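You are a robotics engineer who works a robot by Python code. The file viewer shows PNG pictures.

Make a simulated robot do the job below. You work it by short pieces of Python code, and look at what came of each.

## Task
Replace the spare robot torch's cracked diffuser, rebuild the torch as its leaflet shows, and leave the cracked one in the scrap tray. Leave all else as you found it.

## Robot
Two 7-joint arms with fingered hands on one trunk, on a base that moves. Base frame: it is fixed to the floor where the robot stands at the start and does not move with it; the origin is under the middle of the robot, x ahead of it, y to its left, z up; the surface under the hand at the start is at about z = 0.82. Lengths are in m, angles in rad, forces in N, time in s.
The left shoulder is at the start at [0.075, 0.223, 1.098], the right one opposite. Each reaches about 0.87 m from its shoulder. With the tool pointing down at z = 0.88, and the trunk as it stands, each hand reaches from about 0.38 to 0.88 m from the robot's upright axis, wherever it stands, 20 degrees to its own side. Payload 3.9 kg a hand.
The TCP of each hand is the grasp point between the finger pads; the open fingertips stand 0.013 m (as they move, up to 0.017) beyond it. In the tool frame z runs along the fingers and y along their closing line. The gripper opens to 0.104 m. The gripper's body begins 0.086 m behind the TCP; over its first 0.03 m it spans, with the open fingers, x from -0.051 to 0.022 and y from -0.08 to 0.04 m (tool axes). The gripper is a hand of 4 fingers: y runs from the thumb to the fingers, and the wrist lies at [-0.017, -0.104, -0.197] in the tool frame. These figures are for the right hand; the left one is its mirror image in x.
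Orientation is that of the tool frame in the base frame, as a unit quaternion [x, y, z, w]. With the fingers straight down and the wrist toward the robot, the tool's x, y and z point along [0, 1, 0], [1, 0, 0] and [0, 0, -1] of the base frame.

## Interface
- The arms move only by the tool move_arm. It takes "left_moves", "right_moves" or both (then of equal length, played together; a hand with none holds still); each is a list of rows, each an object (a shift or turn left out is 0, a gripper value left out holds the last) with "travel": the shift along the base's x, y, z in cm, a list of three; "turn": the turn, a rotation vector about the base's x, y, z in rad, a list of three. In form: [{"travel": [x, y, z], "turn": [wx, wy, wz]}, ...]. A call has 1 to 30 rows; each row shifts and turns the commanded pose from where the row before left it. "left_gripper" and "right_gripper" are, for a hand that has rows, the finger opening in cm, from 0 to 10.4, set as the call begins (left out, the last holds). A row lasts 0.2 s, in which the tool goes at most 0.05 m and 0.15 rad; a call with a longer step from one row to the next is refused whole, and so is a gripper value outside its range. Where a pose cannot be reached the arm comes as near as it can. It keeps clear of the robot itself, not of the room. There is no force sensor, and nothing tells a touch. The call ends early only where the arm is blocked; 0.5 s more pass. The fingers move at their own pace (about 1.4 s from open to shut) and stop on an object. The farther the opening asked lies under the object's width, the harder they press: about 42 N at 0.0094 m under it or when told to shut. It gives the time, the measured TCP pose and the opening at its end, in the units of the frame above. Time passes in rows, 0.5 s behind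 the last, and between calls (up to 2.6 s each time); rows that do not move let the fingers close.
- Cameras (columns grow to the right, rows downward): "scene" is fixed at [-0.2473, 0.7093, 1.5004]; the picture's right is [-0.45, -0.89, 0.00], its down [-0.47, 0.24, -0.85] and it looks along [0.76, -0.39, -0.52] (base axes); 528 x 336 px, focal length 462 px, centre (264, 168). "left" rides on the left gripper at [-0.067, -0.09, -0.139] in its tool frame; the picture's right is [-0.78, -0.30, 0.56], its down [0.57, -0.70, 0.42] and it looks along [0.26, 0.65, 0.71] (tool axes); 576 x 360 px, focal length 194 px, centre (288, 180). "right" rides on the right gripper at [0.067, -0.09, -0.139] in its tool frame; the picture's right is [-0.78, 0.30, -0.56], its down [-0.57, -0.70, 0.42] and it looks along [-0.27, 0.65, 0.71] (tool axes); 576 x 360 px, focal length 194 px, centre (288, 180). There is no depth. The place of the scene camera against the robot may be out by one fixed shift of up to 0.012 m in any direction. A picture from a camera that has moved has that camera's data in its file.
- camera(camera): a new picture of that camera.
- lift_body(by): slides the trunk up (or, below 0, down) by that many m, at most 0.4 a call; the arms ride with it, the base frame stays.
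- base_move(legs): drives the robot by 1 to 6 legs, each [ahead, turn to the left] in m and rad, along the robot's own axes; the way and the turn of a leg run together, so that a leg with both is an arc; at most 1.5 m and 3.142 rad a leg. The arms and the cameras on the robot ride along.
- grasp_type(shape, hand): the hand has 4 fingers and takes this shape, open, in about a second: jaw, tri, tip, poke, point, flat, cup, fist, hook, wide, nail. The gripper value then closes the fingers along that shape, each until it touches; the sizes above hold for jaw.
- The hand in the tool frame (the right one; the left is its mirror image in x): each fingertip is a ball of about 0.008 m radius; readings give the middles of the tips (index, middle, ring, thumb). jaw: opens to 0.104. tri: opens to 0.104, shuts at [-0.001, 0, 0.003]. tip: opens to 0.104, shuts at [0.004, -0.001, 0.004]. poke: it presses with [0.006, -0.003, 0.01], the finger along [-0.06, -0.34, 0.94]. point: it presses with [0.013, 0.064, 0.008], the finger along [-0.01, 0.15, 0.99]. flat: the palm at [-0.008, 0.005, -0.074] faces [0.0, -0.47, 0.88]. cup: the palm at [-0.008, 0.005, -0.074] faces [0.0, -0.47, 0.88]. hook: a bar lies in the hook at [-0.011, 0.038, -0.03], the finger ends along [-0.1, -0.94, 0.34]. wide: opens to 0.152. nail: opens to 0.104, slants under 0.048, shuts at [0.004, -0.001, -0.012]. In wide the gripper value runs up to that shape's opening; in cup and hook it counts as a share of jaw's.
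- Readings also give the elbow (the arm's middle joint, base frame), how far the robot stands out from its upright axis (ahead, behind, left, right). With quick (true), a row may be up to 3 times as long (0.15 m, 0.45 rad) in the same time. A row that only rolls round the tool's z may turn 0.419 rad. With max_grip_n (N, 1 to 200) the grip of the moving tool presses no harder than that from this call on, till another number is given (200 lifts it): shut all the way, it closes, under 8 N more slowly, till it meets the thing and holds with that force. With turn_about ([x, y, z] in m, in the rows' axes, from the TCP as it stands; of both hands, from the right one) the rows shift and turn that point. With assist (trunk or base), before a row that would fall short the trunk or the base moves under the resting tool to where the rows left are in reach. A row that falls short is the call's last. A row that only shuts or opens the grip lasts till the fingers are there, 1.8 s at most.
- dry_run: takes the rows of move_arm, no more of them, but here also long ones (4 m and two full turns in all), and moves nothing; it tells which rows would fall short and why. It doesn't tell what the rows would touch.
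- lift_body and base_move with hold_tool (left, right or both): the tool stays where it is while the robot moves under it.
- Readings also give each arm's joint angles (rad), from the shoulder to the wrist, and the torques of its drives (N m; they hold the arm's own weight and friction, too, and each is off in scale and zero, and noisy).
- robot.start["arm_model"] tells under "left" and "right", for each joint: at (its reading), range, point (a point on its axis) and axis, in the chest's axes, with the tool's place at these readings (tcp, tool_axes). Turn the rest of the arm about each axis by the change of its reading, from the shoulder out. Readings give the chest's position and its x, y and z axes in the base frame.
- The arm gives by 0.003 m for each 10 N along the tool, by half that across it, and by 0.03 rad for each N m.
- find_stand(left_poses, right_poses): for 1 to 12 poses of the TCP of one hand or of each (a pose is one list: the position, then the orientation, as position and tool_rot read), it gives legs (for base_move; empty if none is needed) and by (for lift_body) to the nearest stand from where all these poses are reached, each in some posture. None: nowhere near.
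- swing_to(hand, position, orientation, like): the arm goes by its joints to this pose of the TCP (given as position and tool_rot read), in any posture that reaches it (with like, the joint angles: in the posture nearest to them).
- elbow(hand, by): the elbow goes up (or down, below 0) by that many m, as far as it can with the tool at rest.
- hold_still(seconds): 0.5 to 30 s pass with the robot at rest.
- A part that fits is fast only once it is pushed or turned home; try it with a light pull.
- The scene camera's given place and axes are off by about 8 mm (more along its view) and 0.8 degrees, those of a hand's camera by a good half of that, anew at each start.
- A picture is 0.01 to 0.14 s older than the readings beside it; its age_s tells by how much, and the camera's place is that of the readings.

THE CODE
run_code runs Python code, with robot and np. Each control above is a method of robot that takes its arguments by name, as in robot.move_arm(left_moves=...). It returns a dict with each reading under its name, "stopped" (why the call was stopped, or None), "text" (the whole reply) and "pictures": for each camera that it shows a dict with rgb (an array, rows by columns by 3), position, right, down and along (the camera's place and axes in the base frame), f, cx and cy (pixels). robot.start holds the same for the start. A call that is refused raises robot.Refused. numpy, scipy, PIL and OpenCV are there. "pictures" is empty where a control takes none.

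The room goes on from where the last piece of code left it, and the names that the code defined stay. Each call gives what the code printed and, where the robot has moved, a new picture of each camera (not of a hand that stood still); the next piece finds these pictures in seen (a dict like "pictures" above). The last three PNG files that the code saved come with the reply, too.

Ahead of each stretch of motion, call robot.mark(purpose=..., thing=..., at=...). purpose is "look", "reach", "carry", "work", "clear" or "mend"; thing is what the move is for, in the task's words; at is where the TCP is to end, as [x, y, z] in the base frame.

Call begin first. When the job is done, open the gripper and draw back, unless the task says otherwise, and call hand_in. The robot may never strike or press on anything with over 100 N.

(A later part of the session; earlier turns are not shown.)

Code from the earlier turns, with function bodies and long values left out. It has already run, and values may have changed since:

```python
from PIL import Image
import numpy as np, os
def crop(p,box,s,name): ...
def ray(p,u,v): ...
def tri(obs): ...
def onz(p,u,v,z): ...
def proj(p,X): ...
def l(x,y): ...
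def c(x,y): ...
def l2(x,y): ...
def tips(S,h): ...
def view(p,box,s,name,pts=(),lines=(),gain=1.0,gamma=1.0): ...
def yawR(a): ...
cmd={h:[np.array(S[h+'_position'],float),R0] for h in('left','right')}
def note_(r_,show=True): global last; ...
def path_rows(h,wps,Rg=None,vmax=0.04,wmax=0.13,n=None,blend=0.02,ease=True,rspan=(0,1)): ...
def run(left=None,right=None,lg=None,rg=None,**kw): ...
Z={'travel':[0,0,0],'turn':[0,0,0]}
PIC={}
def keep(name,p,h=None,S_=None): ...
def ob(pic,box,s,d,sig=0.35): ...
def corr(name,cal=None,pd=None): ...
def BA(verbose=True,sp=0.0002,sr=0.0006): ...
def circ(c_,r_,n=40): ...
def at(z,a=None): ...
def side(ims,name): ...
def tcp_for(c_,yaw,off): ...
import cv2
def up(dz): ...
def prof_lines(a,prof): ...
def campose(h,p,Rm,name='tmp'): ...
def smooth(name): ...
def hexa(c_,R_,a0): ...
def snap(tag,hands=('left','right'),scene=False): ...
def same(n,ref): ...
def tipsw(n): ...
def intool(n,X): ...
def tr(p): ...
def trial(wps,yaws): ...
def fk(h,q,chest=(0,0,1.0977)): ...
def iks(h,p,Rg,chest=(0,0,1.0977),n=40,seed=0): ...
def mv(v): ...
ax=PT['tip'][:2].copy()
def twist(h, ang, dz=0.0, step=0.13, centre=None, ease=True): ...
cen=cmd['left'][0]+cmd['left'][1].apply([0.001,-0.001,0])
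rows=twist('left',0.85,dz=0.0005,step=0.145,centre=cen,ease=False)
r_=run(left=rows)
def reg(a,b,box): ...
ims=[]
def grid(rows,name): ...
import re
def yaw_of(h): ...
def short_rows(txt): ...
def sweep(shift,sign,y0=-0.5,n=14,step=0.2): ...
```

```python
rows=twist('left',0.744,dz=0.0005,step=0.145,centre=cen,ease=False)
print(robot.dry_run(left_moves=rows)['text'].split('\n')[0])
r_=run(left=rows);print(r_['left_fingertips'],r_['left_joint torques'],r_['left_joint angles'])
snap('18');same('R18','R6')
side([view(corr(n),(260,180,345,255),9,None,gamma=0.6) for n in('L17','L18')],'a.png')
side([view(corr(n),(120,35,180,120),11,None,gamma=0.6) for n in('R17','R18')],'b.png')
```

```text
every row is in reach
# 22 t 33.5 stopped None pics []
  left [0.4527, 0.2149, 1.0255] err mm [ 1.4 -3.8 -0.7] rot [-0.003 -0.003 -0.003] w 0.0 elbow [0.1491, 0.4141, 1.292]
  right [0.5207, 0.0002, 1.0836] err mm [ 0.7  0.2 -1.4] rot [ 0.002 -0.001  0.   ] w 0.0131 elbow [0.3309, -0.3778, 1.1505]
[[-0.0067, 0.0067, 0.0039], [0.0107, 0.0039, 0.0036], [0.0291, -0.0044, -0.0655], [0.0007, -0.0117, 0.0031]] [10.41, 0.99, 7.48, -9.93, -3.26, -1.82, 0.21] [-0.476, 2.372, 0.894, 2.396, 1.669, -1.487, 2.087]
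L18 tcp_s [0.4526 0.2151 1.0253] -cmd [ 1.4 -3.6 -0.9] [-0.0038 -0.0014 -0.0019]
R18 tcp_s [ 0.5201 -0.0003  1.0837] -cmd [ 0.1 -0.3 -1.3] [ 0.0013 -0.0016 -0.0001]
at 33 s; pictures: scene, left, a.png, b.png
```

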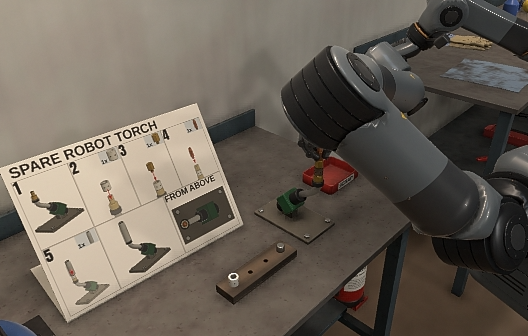

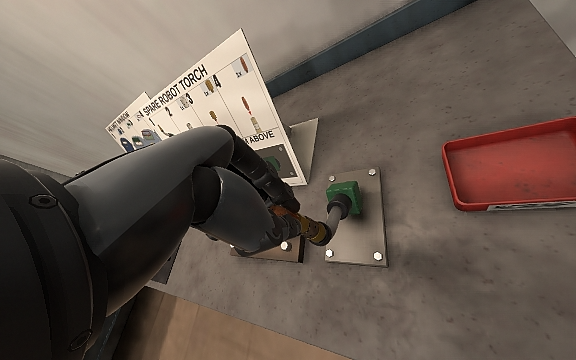

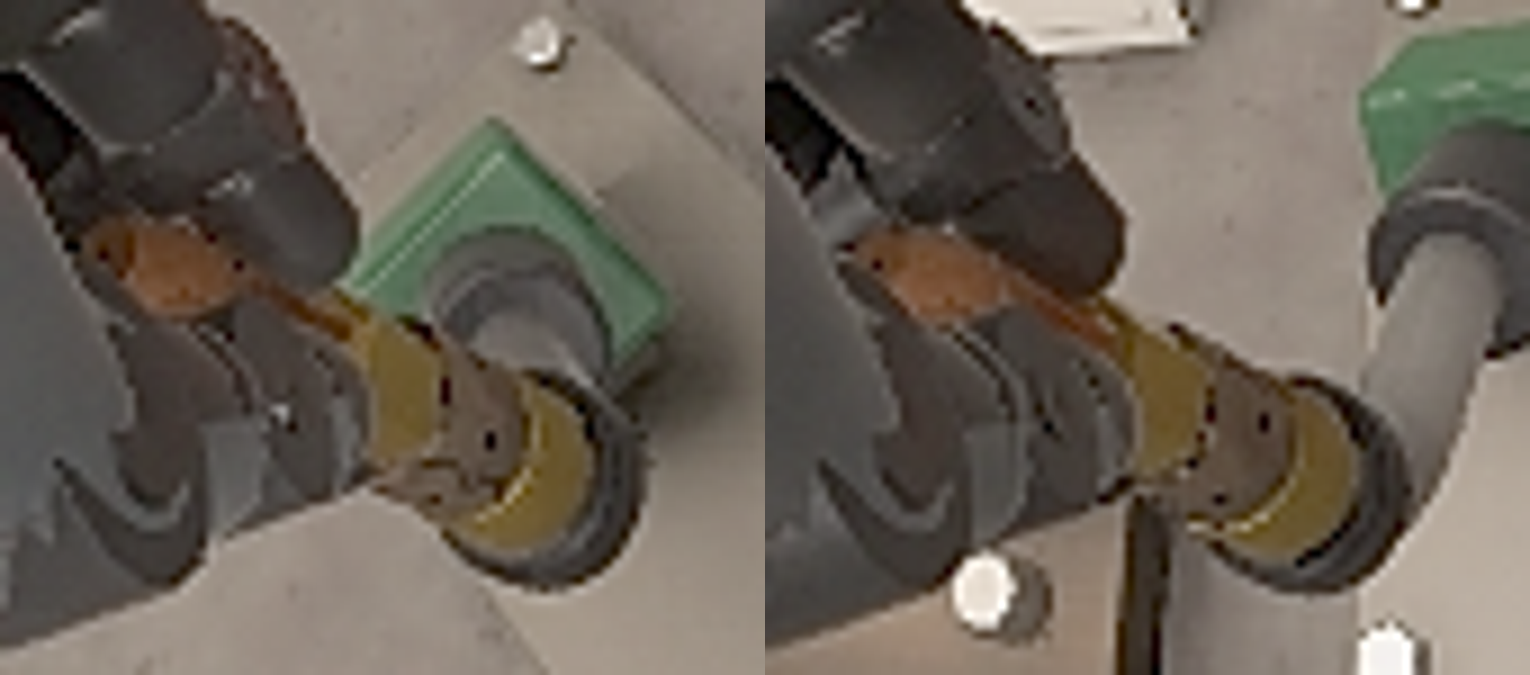

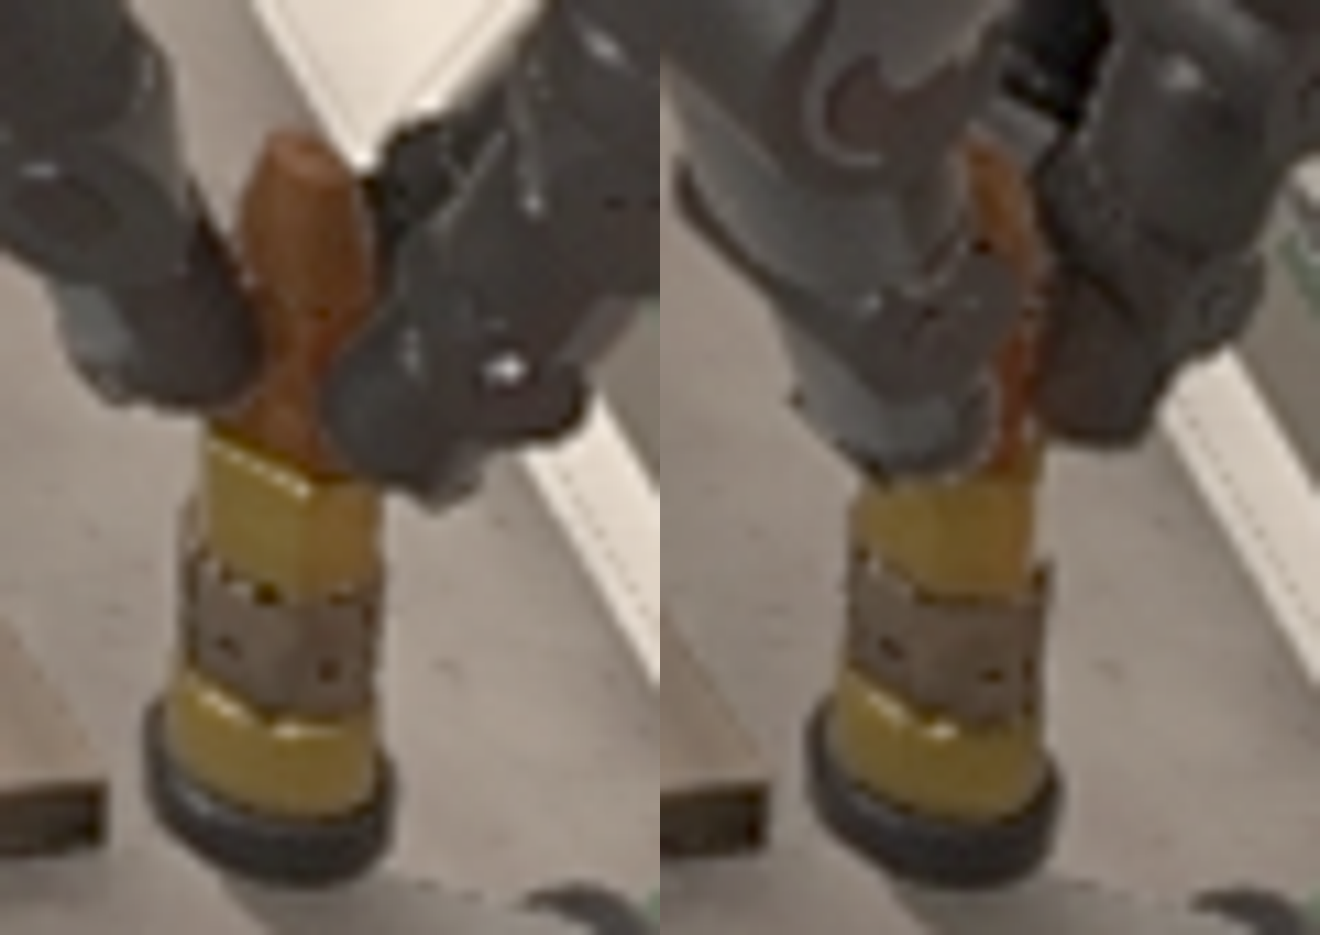

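```python
r_=run(left=[mv([0.0006,-0.0024,0]),up(0.0015),up(0.0015)]);print(r_['left_fingertips'],r_['left_joint torques'],r_['left_joint angles'])
snap('19',scene=True);same('R19','R6')
side([view(corr(n),(260,180,345,255),9,None,gamma=0.6) for n in('L18','L19')],'a.png')
side([view(corr(n),(120,35,180,120),11,None,gamma=0.6) for n in('R18','R19')],'b.png')
for n in('R18','R19'):
    print(n,'neck',reg('R7',n,(131,95,160,120)))
```

```text
# 23 t 34.2 stopped None pics []
  left [0.4526, 0.2146, 1.0258] err mm [ 0.7 -1.7 -3.4] rot [-0.001  0.003 -0.001] w 0.0 elbow [0.1501, 0.4109, 1.2943]
  right [0.5212, 0.0007, 1.0832] err mm [ 1.2  0.7 -1.8] rot [ 0.002 -0.001  0.   ] w 0.0131 elbow [0.3309, -0.3778, 1.1505]
[[-0.0067, 0.0067, 0.0039], [0.0105, 0.0051, 0.0031], [0.0291, -0.0044, -0.0655], [0.0007, -0.0117, 0.0031]] [12.57, 0.32, 10.0, -11.55, -3.77, -1.4, 0.22] [-0.473, 2.379, 0.897, 2.393, 1.677, -1.491, 2.086]
L19 tcp_s [0.4528 0.2146 1.0257] -cmd [ 0.9 -1.7 -3.5] [-0.0013  0.0037 -0.0006]
R19 tcp_s [0.5209 0.0006 1.0831] -cmd [ 0.9  0.6 -1.9] [ 0.0009 -0.0015 -0.    ]
R18 neck (array([-0.2876, -0.0829], dtype=float32), 0.9842333592311862)
R19 neck (array([-0.4507, -0.0215], dtype=float32), 0.9888352240502463)
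at 34 s; pictures: scene, a.png, b.png
```

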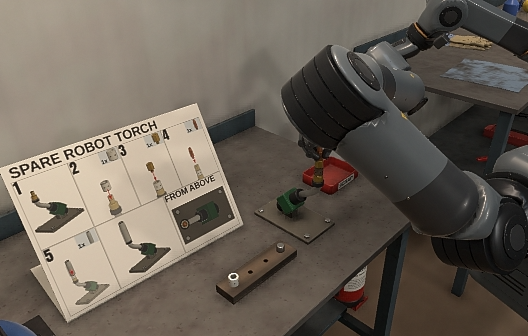

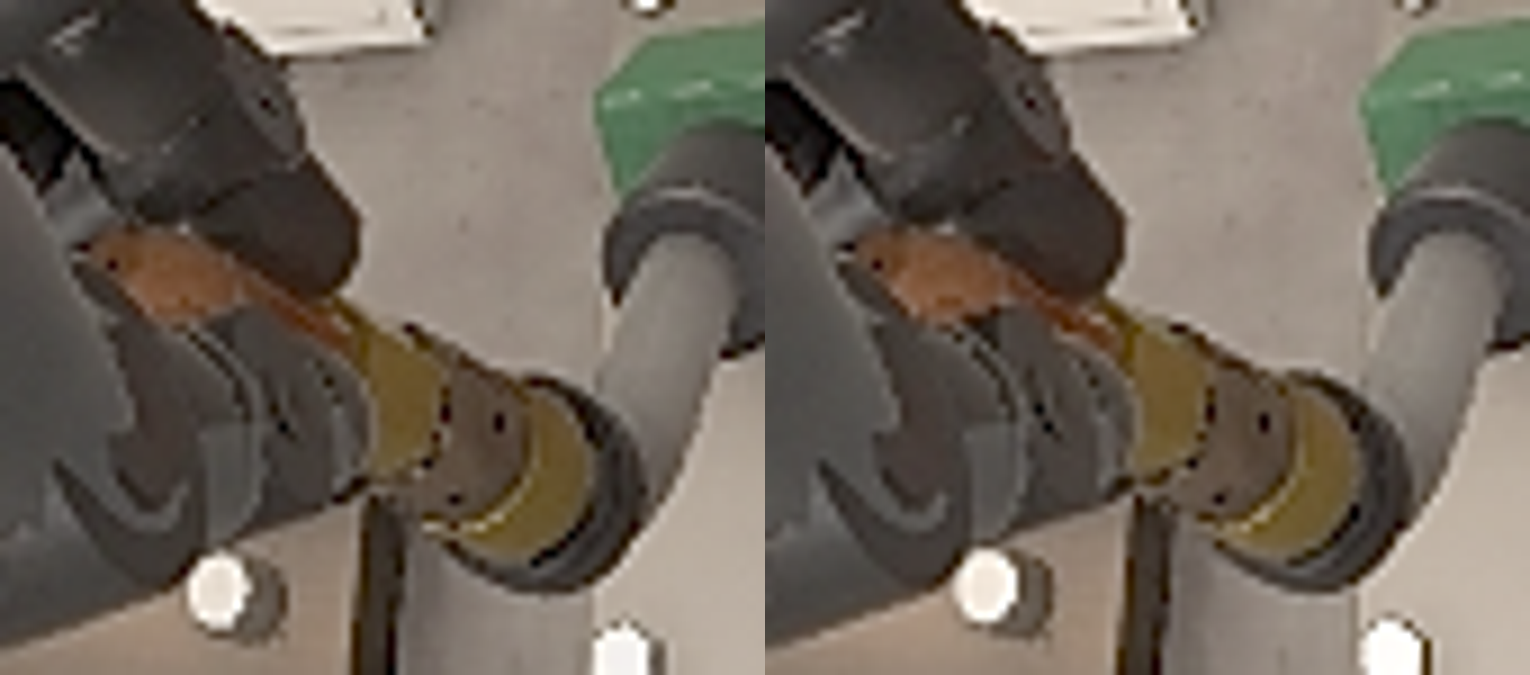

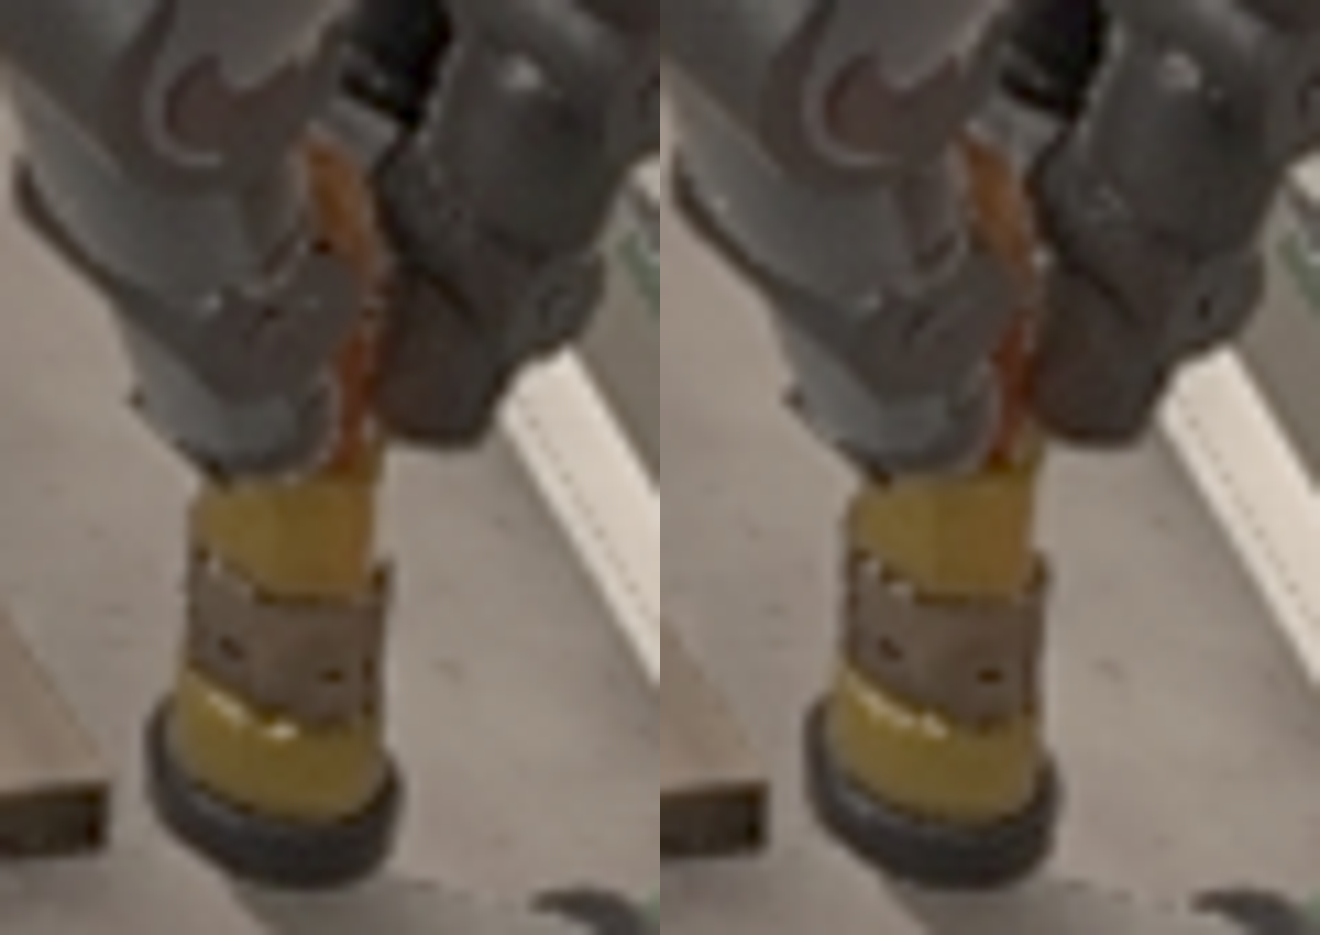

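```python
robot.mark(purpose='work',thing='contact tip: pull it out',at=list(cmd['left'][0]+[0,0,0.004]))
r_=run(left=[Z,up(0.0015),up(0.0015),up(0.0012)],lg=0,max_grip_n=32);print(r_['left_fingertips'],r_['left_joint torques'],r_['left_joint angles'])
snap('20',scene=True);same('R20','R6')
side([view(corr(n),(260,180,345,255),9,None,gamma=0.6) for n in('L19','L20')],'a.png')
side([view(corr(n),(120,25,180,120),11,None,gamma=0.6) for n in('R19','R20')],'b.png')
```

```text
# 24 t 35.3 stopped None pics []
  left [0.4521, 0.2135, 1.0256] err mm [ 0.2 -2.8 -7.8] rot [-0.002  0.007 -0.001] w 0.0 elbow [0.1501, 0.4109, 1.2943]
  right [0.5205, 0.0007, 1.0832] err mm [ 0.5  0.7 -1.8] rot [ 0.002 -0.001  0.   ] w 0.0131 elbow [0.3309, -0.3778, 1.1505]
[[-0.0067, 0.0071, 0.0049], [0.0105, 0.0051, 0.0031], [0.0291, -0.0044, -0.0655], [-0.0007, -0.0096, 0.0016]] [14.39, 0.61, 11.6, -12.32, -4.42, -1.49, 0.35] [-0.471, 2.381, 0.897, 2.393, 1.684, -1.492, 2.084]
L20 tcp_s [0.4518 0.2142 1.0253] -cmd [-0.1 -2.1 -8.1] [-0.0018  0.0069 -0.0004]
R20 tcp_s [0.5205 0.0006 1.0835] -cmd [ 0.5  0.6 -1.5] [ 0.0016 -0.0007  0.0003]
at 35 s; pictures: scene, a.png, b.png
```

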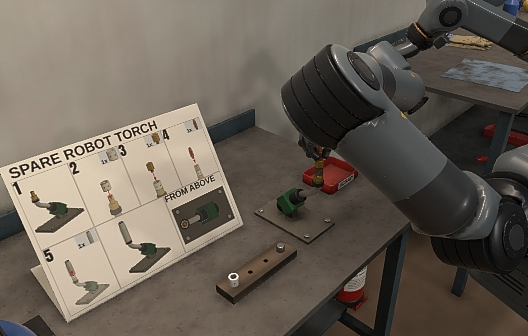

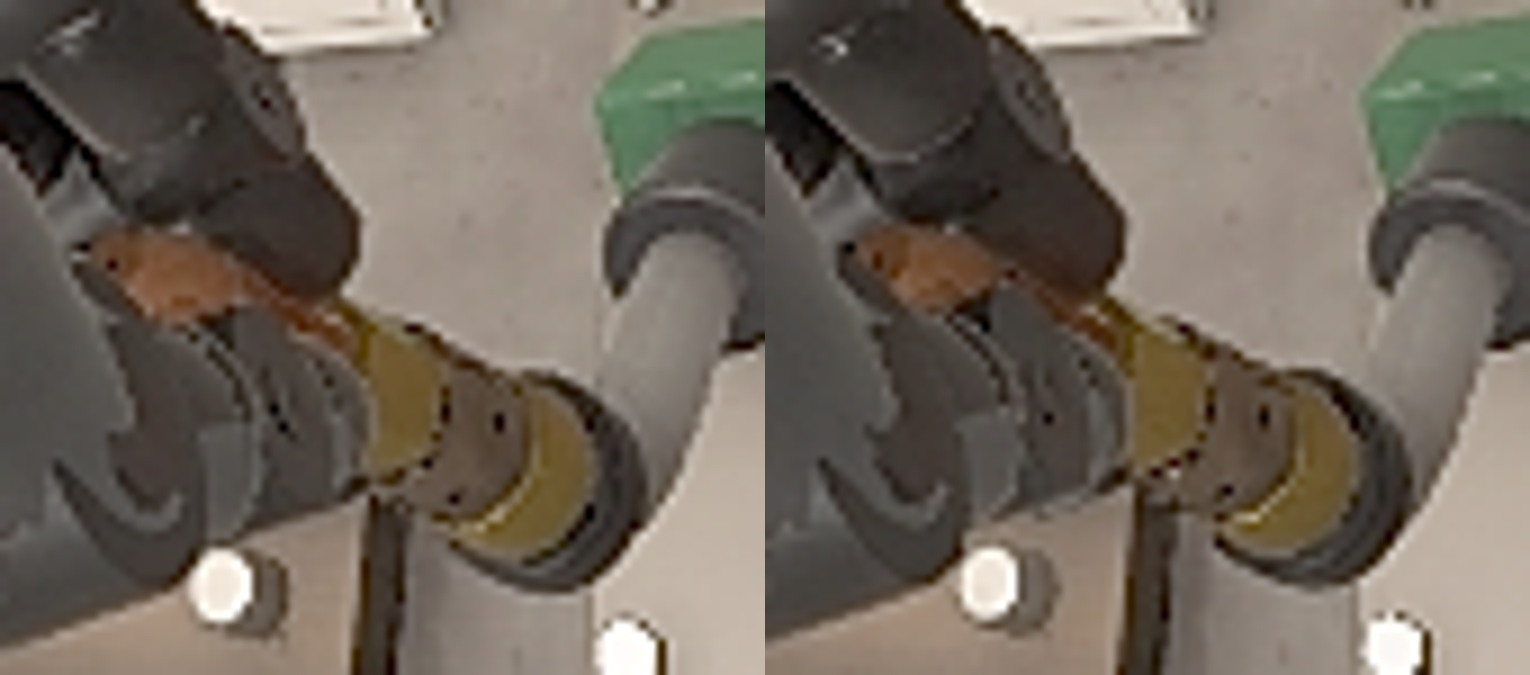

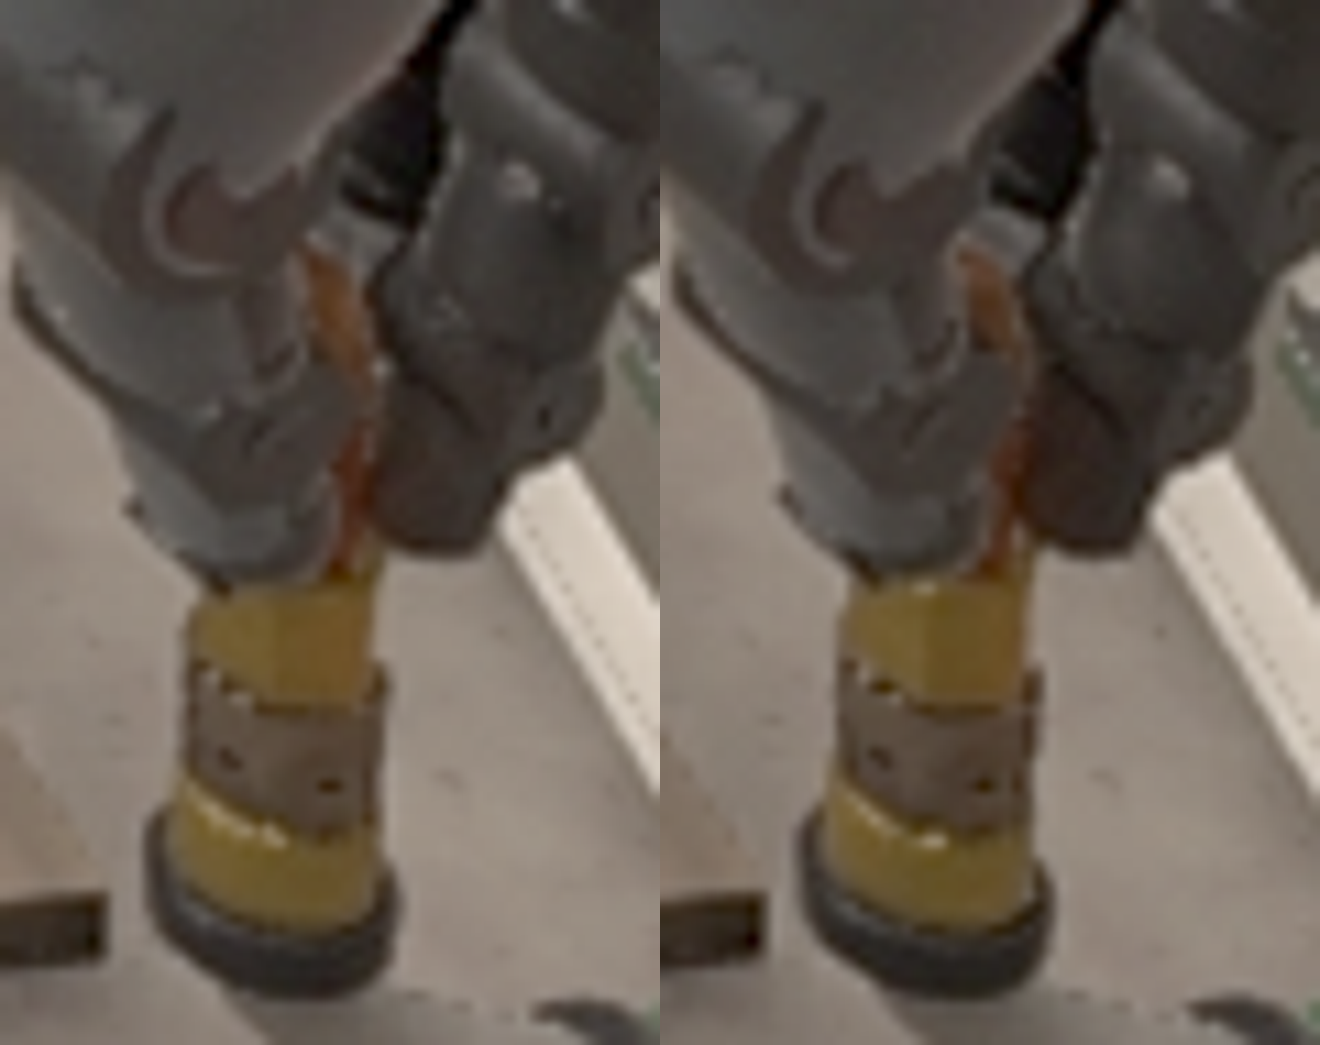

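```python
robot.mark(purpose='work',thing='contact tip: unscrew it',at=[0.451,0.217,1.0235])
r_=run(left=[up(-0.005),up(-0.0045)],max_grip_n=20,lg=0);print(r_['left_joint torques'])
def roll(ang,step=0.4):
    n=int(np.ceil(abs(ang)/step+0.5));w=np.ones(n);w[0]=0.75;w[-1]=0.75
    return [{'travel':[0,0,0],'turn':[0,0,float(ang*x/w.sum())]} for x in w]
YL=-1.24-np.pi/3
g=tcp_for(at(1.0228),YL,[0.001,-0.0005])+[-0.0009,0.0011,0]
rows=[Z]+roll(YL-yaw_of('left'))+[mv(g-cmd['left'][0])]
print(g,cmd['left'][0],len(rows),robot.dry_run(left_moves=rows)['text'].split('\n')[0])
r_=run(left=rows,lg=2.4);print(r_['left_fingertips'],r_['left_joint torques'],r_['left_joint angles'])
snap('21',scene=True);same('R21','R6')
print(intool('L21',at(1.02)))
side([view(corr(n),(260,180,345,255),9,None,gamma=0.6) for n in('L13','L21')],'a.png')
side([view(corr(n),(120,35,180,120),11,None,gamma=0.6) for n in('R7','R21')],'b.png')
```

```text
# 25 t 36.2 stopped None pics []
  left [0.4527, 0.2139, 1.0252] err mm [ 0.8 -2.4  1.3] rot [ 0.002 -0.001 -0.001] w 0.0 elbow [0.1532, 0.412, 1.295]
  right [0.5205, -0.0014, 1.0837] err mm [ 0.5 -1.4 -1.3] rot [ 0.002 -0.001  0.   ] w 0.0131 elbow [0.3309, -0.3778, 1.1505]
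[6.92, 1.39, 5.94, -5.73, -0.83, -0.48, -0.06]
[0.4497 0.2173 1.0228] [0.4519 0.2163 1.0239] 11 every row is in reach
# 26 t 39.7 stopped None pics []
  left [0.4512, 0.2166, 1.0234] err mm [ 1.5 -0.7  0.6] rot [-0.005 -0.007 -0.003] w 0.0241 elbow [0.2088, 0.4057, 1.2631]
  right [0.5193, -0.0008, 1.0836] err mm [-0.7 -0.8 -1.4] rot [ 0.002 -0.001  0.   ] w 0.0134 elbow [0.328, -0.3763, 1.1485]
[[-0.01, 0.0203, 0.0036], [0.0111, 0.0199, 0.0042], [0.0302, -0.0069, -0.0538], [0.0005, -0.021, 0.0033]] [11.25, -0.1, 7.81, -5.05, 0.0, -0.22, 0.12] [-0.916, 2.459, 1.122, 1.618, 2.813, -1.597, -1.73]
L21 tcp_s [0.4509 0.2167 1.0239] -cmd [ 1.2 -0.6  1.1] [-0.0058 -0.0071 -0.003 ]
R21 tcp_s [0.52   0.     1.0838] -cmd [-0.   0.  -1.2] [ 0.0006 -0.0018  0.0001]
[0.0011 0.0001 0.004 ]
at 40 s; pictures: scene, left, a.png, b.png
```

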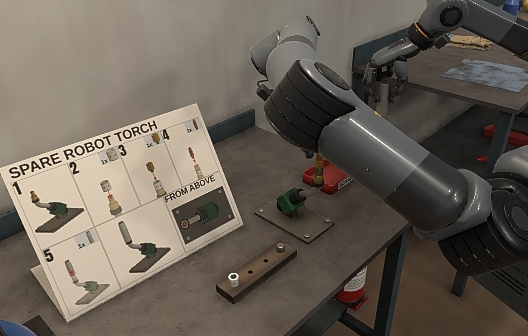

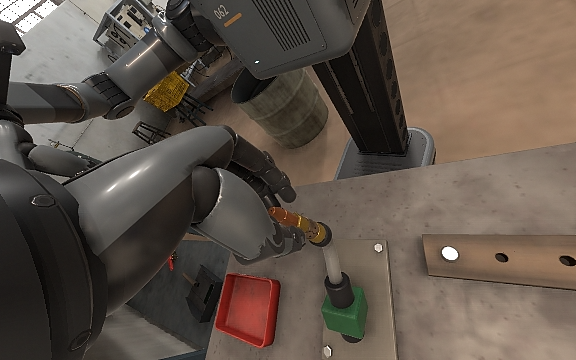

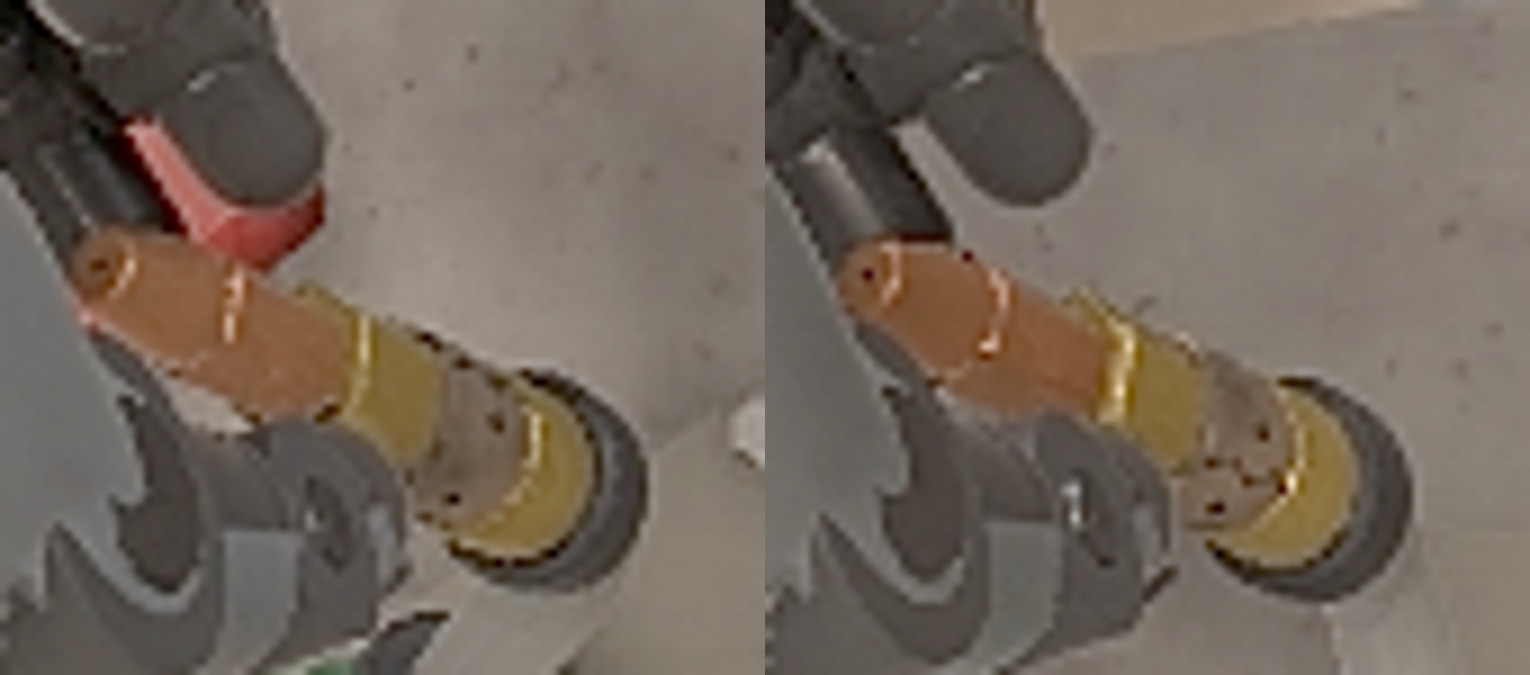

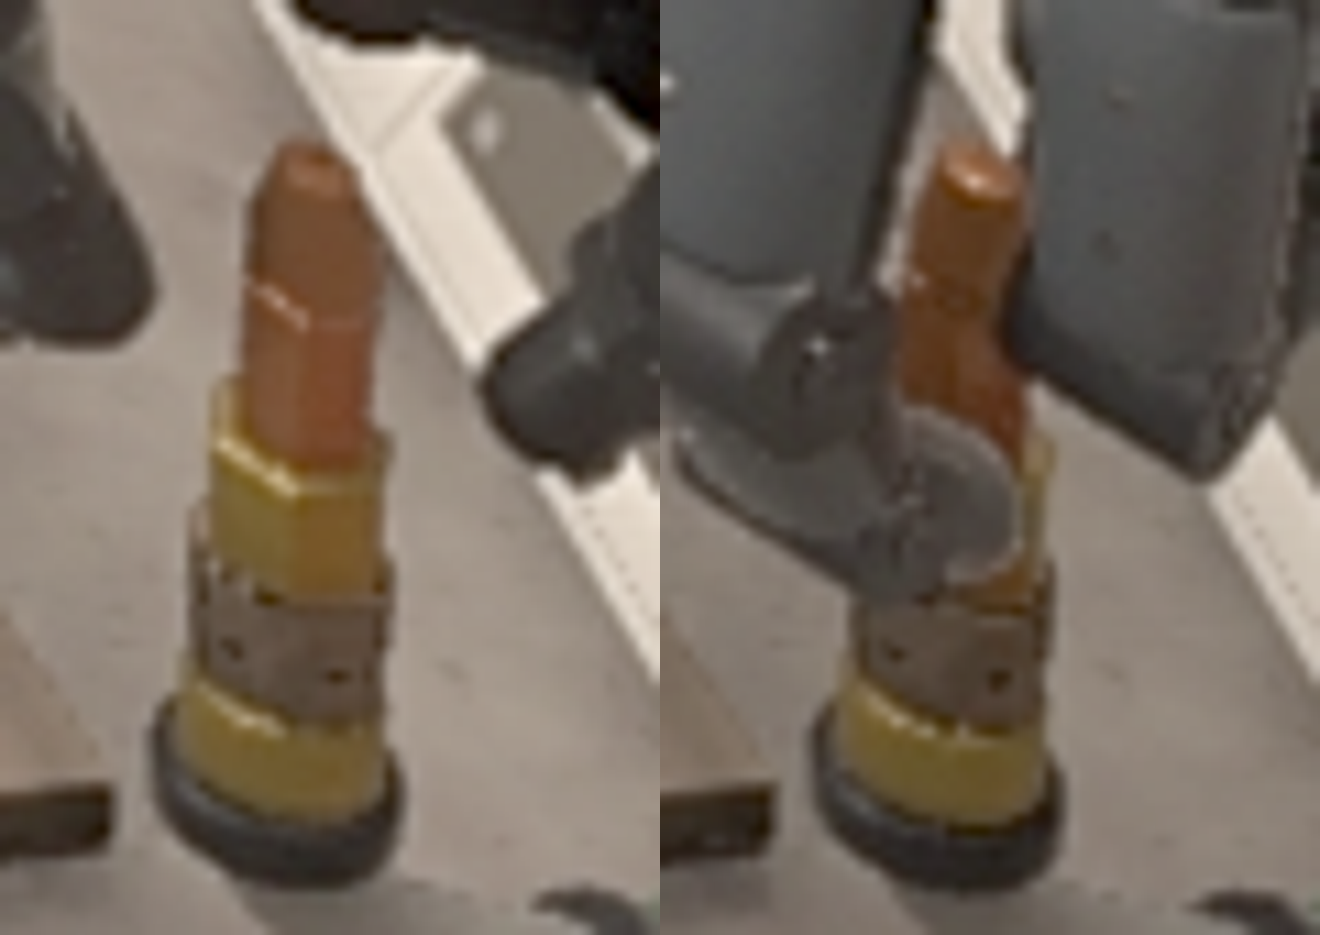

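```python
print('neck',reg('R7','R21',(131,98,160,120)),'top',reg('R7','R21',(143,46,153,55)))
ob('L21',(260,180),9,dict(),0.25)
BIAS=np.array([0.0008,-0.0012,0.0010])
def stroke(y1,z1,off=(0.001,-0.0008),step=0.148,axis=None,ease=True):
    y0=YAW[0];p0=cmd['left'][0].copy()
    a_=(ax if axis is None else axis)-BIAS[:2]
    n=int(np.ceil(abs(y1-y0)/step+(0.4 if ease else 0)));w=np.ones(n)
    if ease:w[0]=0.6
    u=np.r_[0,np.cumsum(w)]/w.sum()
    X=[tcp_for(np.r_[a_,p0[2]+(z1-p0[2])*t],y0+(y1-y0)*t,off) for t in u]
    e=p0-X[0];X=[x+e*max(0,1-i/2) for i,x in enumerate(X)]
    return [{'travel':tr(X[i+1]-X[i]),'turn':[0,0,float((y1-y0)*(u[i+1]-u[i]))]} for i in range(n)]
class _Y:
    def __getitem__(s,i): return yaw_of('left')
YAW=_Y()
r_=run(left=[Z,Z],lg=0,max_grip_n=20);print(r_['left_fingertips'])
rows=stroke(-0.717,1.0243)
r_=run(left=rows);print(r_['left_fingertips'],r_['left_joint torques'],r_['left_joint angles'])
snap('22',scene=True);same('R22','R6')
side([view(corr(n),(260,180,345,255),9,None,gamma=0.6) for n in('L21','L22')],'a.png')
side([view(corr(n),(120,35,180,120),11,None,gamma=0.6) for n in('R16','R22')],'b.png')
```

```text
neck (array([0.0296, 0.4012], dtype=float32), 0.9846772005978629) top (array([-0.3847, -0.561 ], dtype=float32), 0.8207997913476316)
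# 27 t 41.6 stopped None pics []
  left [0.4512, 0.2169, 1.0231] err mm [ 1.5 -0.4  0.3] rot [-0.003 -0.003  0.001] w 0.0024 elbow [0.2065, 0.4032, 1.2634]
  right [0.5196, -0.0007, 1.0834] err mm [-0.4 -0.7 -1.6] rot [ 0.002 -0.001  0.   ] w 0.0134 elbow [0.328, -0.3763, 1.1485]
[[-0.0069, 0.0067, 0.0035], [0.0112, 0.0065, 0.0032], [0.0298, -0.0069, -0.0604], [0.0, -0.0123, 0.002]]
# 28 t 44.5 stopped None pics []
  left [0.4506, 0.2142, 1.0245] err mm [-0.2 -1.6  0.2] rot [-0.001 -0.003  0.006] w 0.001 elbow [0.0942, 0.4908, 1.2001]
  right [0.5183, 0.0013, 1.0851] err mm [-1.7  1.3  0.1] rot [ 0.001 -0.003  0.   ] w 0.0134 elbow [0.328, -0.3763, 1.1485]
[[-0.0069, 0.0067, 0.0035], [0.0113, 0.0063, 0.0019], [0.0297, -0.0042, -0.064], [0.0002, -0.0114, 0.0031]] [7.41, 4.83, 8.93, -5.3, -1.44, 1.25, 0.09] [-0.504, 1.901, 0.859, 2.342, 1.944, -0.937, 0.168]
L22 tcp_s [0.4505 0.2139 1.0243] -cmd [-0.3 -1.9  0. ] [-0.0009 -0.0032  0.0048]
R22 tcp_s [0.5184 0.0016 1.0849] -cmd [-1.6  1.6 -0.1] [ 0.0009 -0.0031 -0.0001]
at 44 s; pictures: scene, left, a.png, b.png
```

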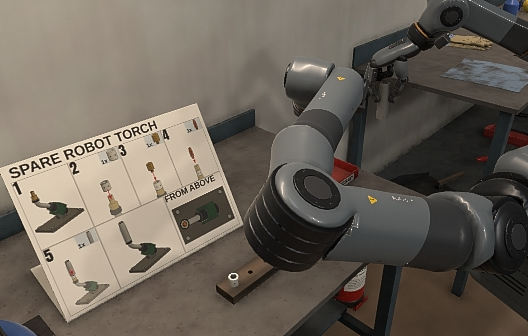

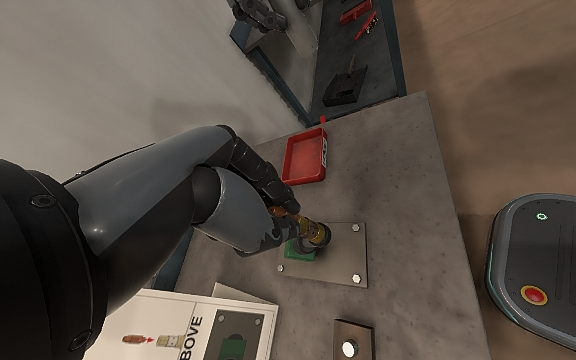

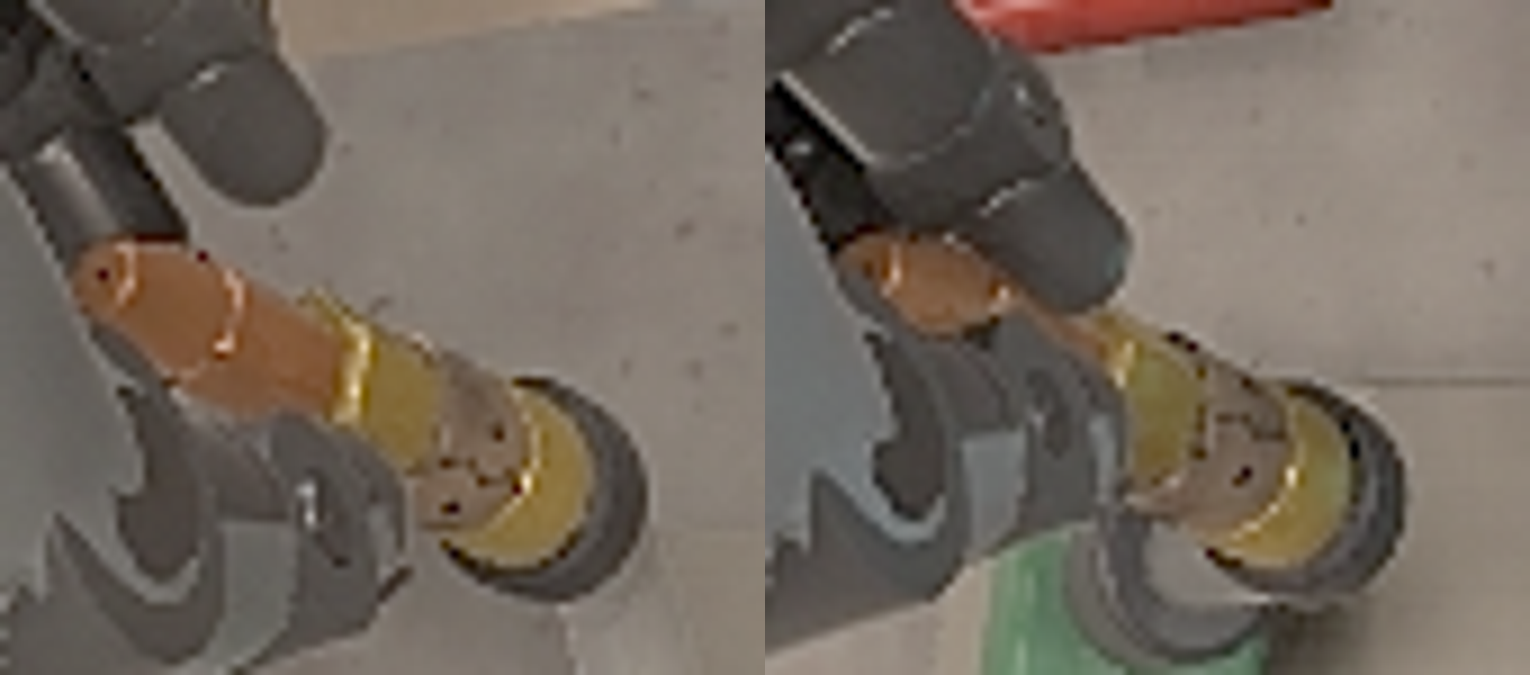

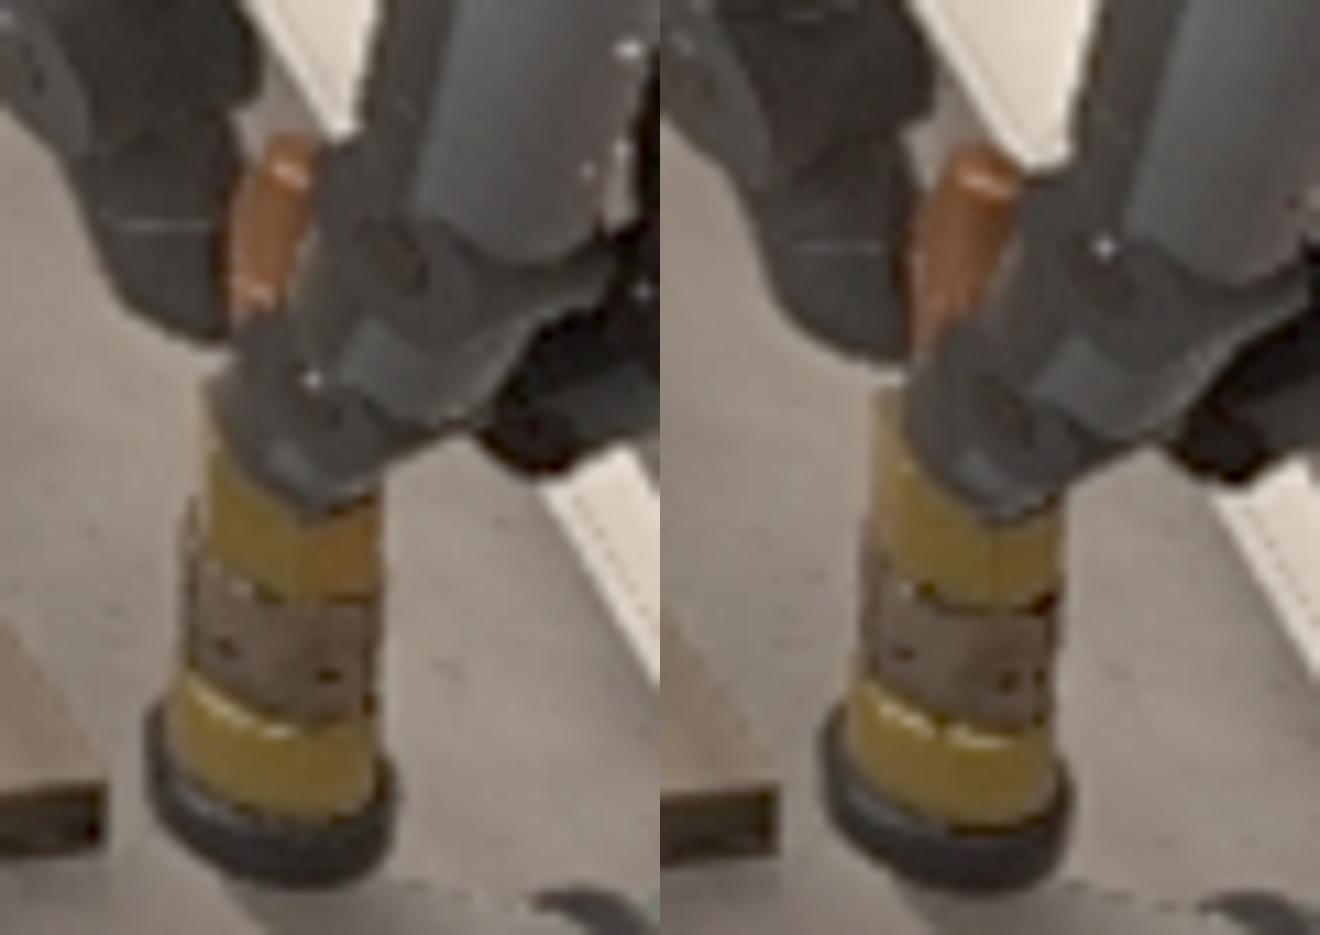

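```python
BIAS=np.array([0.0008,-0.0017,0.0010])
rows=stroke(0.854,1.0243)
rows[0]['travel'][2]+=0.15;rows[1]['travel'][2]+=0.15
r_=run(left=rows);print(r_['left_fingertips'],r_['left_joint torques'],r_['left_joint angles'])
snap('23',scene=True);same('R23','R6')
side([view(corr(n),(260,180,345,255),9,None,gamma=0.6) for n in('L19','L23')],'a.png')
side([view(corr(n),(120,25,180,120),11,None,gamma=0.6) for n in('R19','R23')],'b.png')
```

```text
# 29 t 47.2 stopped None pics []
  left [0.4527, 0.215, 1.026] err mm [ 0.5 -2.5 -1.3] rot [ 0.002 -0.001 -0.001] w 0.0002 elbow [0.1526, 0.4183, 1.2861]
  right [0.5204, -0.0009, 1.0836] err mm [ 0.4 -0.9 -1.4] rot [-0.002 -0.004  0.   ] w 0.014 elbow [0.3324, -0.3775, 1.1492]
[[-0.0069, 0.0067, 0.0035], [0.0113, 0.0063, 0.0019], [0.0297, -0.0042, -0.064], [0.0002, -0.0114, 0.0031]] [9.35, 0.46, 8.12, -7.73, -2.01, -1.49, 0.05] [-0.532, 2.358, 0.953, 2.391, 1.651, -1.522, 2.087]
L23 tcp_s [0.4526 0.2154 1.026 ] -cmd [ 0.4 -2.2 -1.3] [ 0.0025  0.0003 -0.0002]
R23 tcp_s [ 0.5203 -0.0008  1.0833] -cmd [ 0.3 -0.8 -1.7] [ 0.0001 -0.0022  0.0001]
at 47 s; pictures: scene, left, a.png, b.png
```

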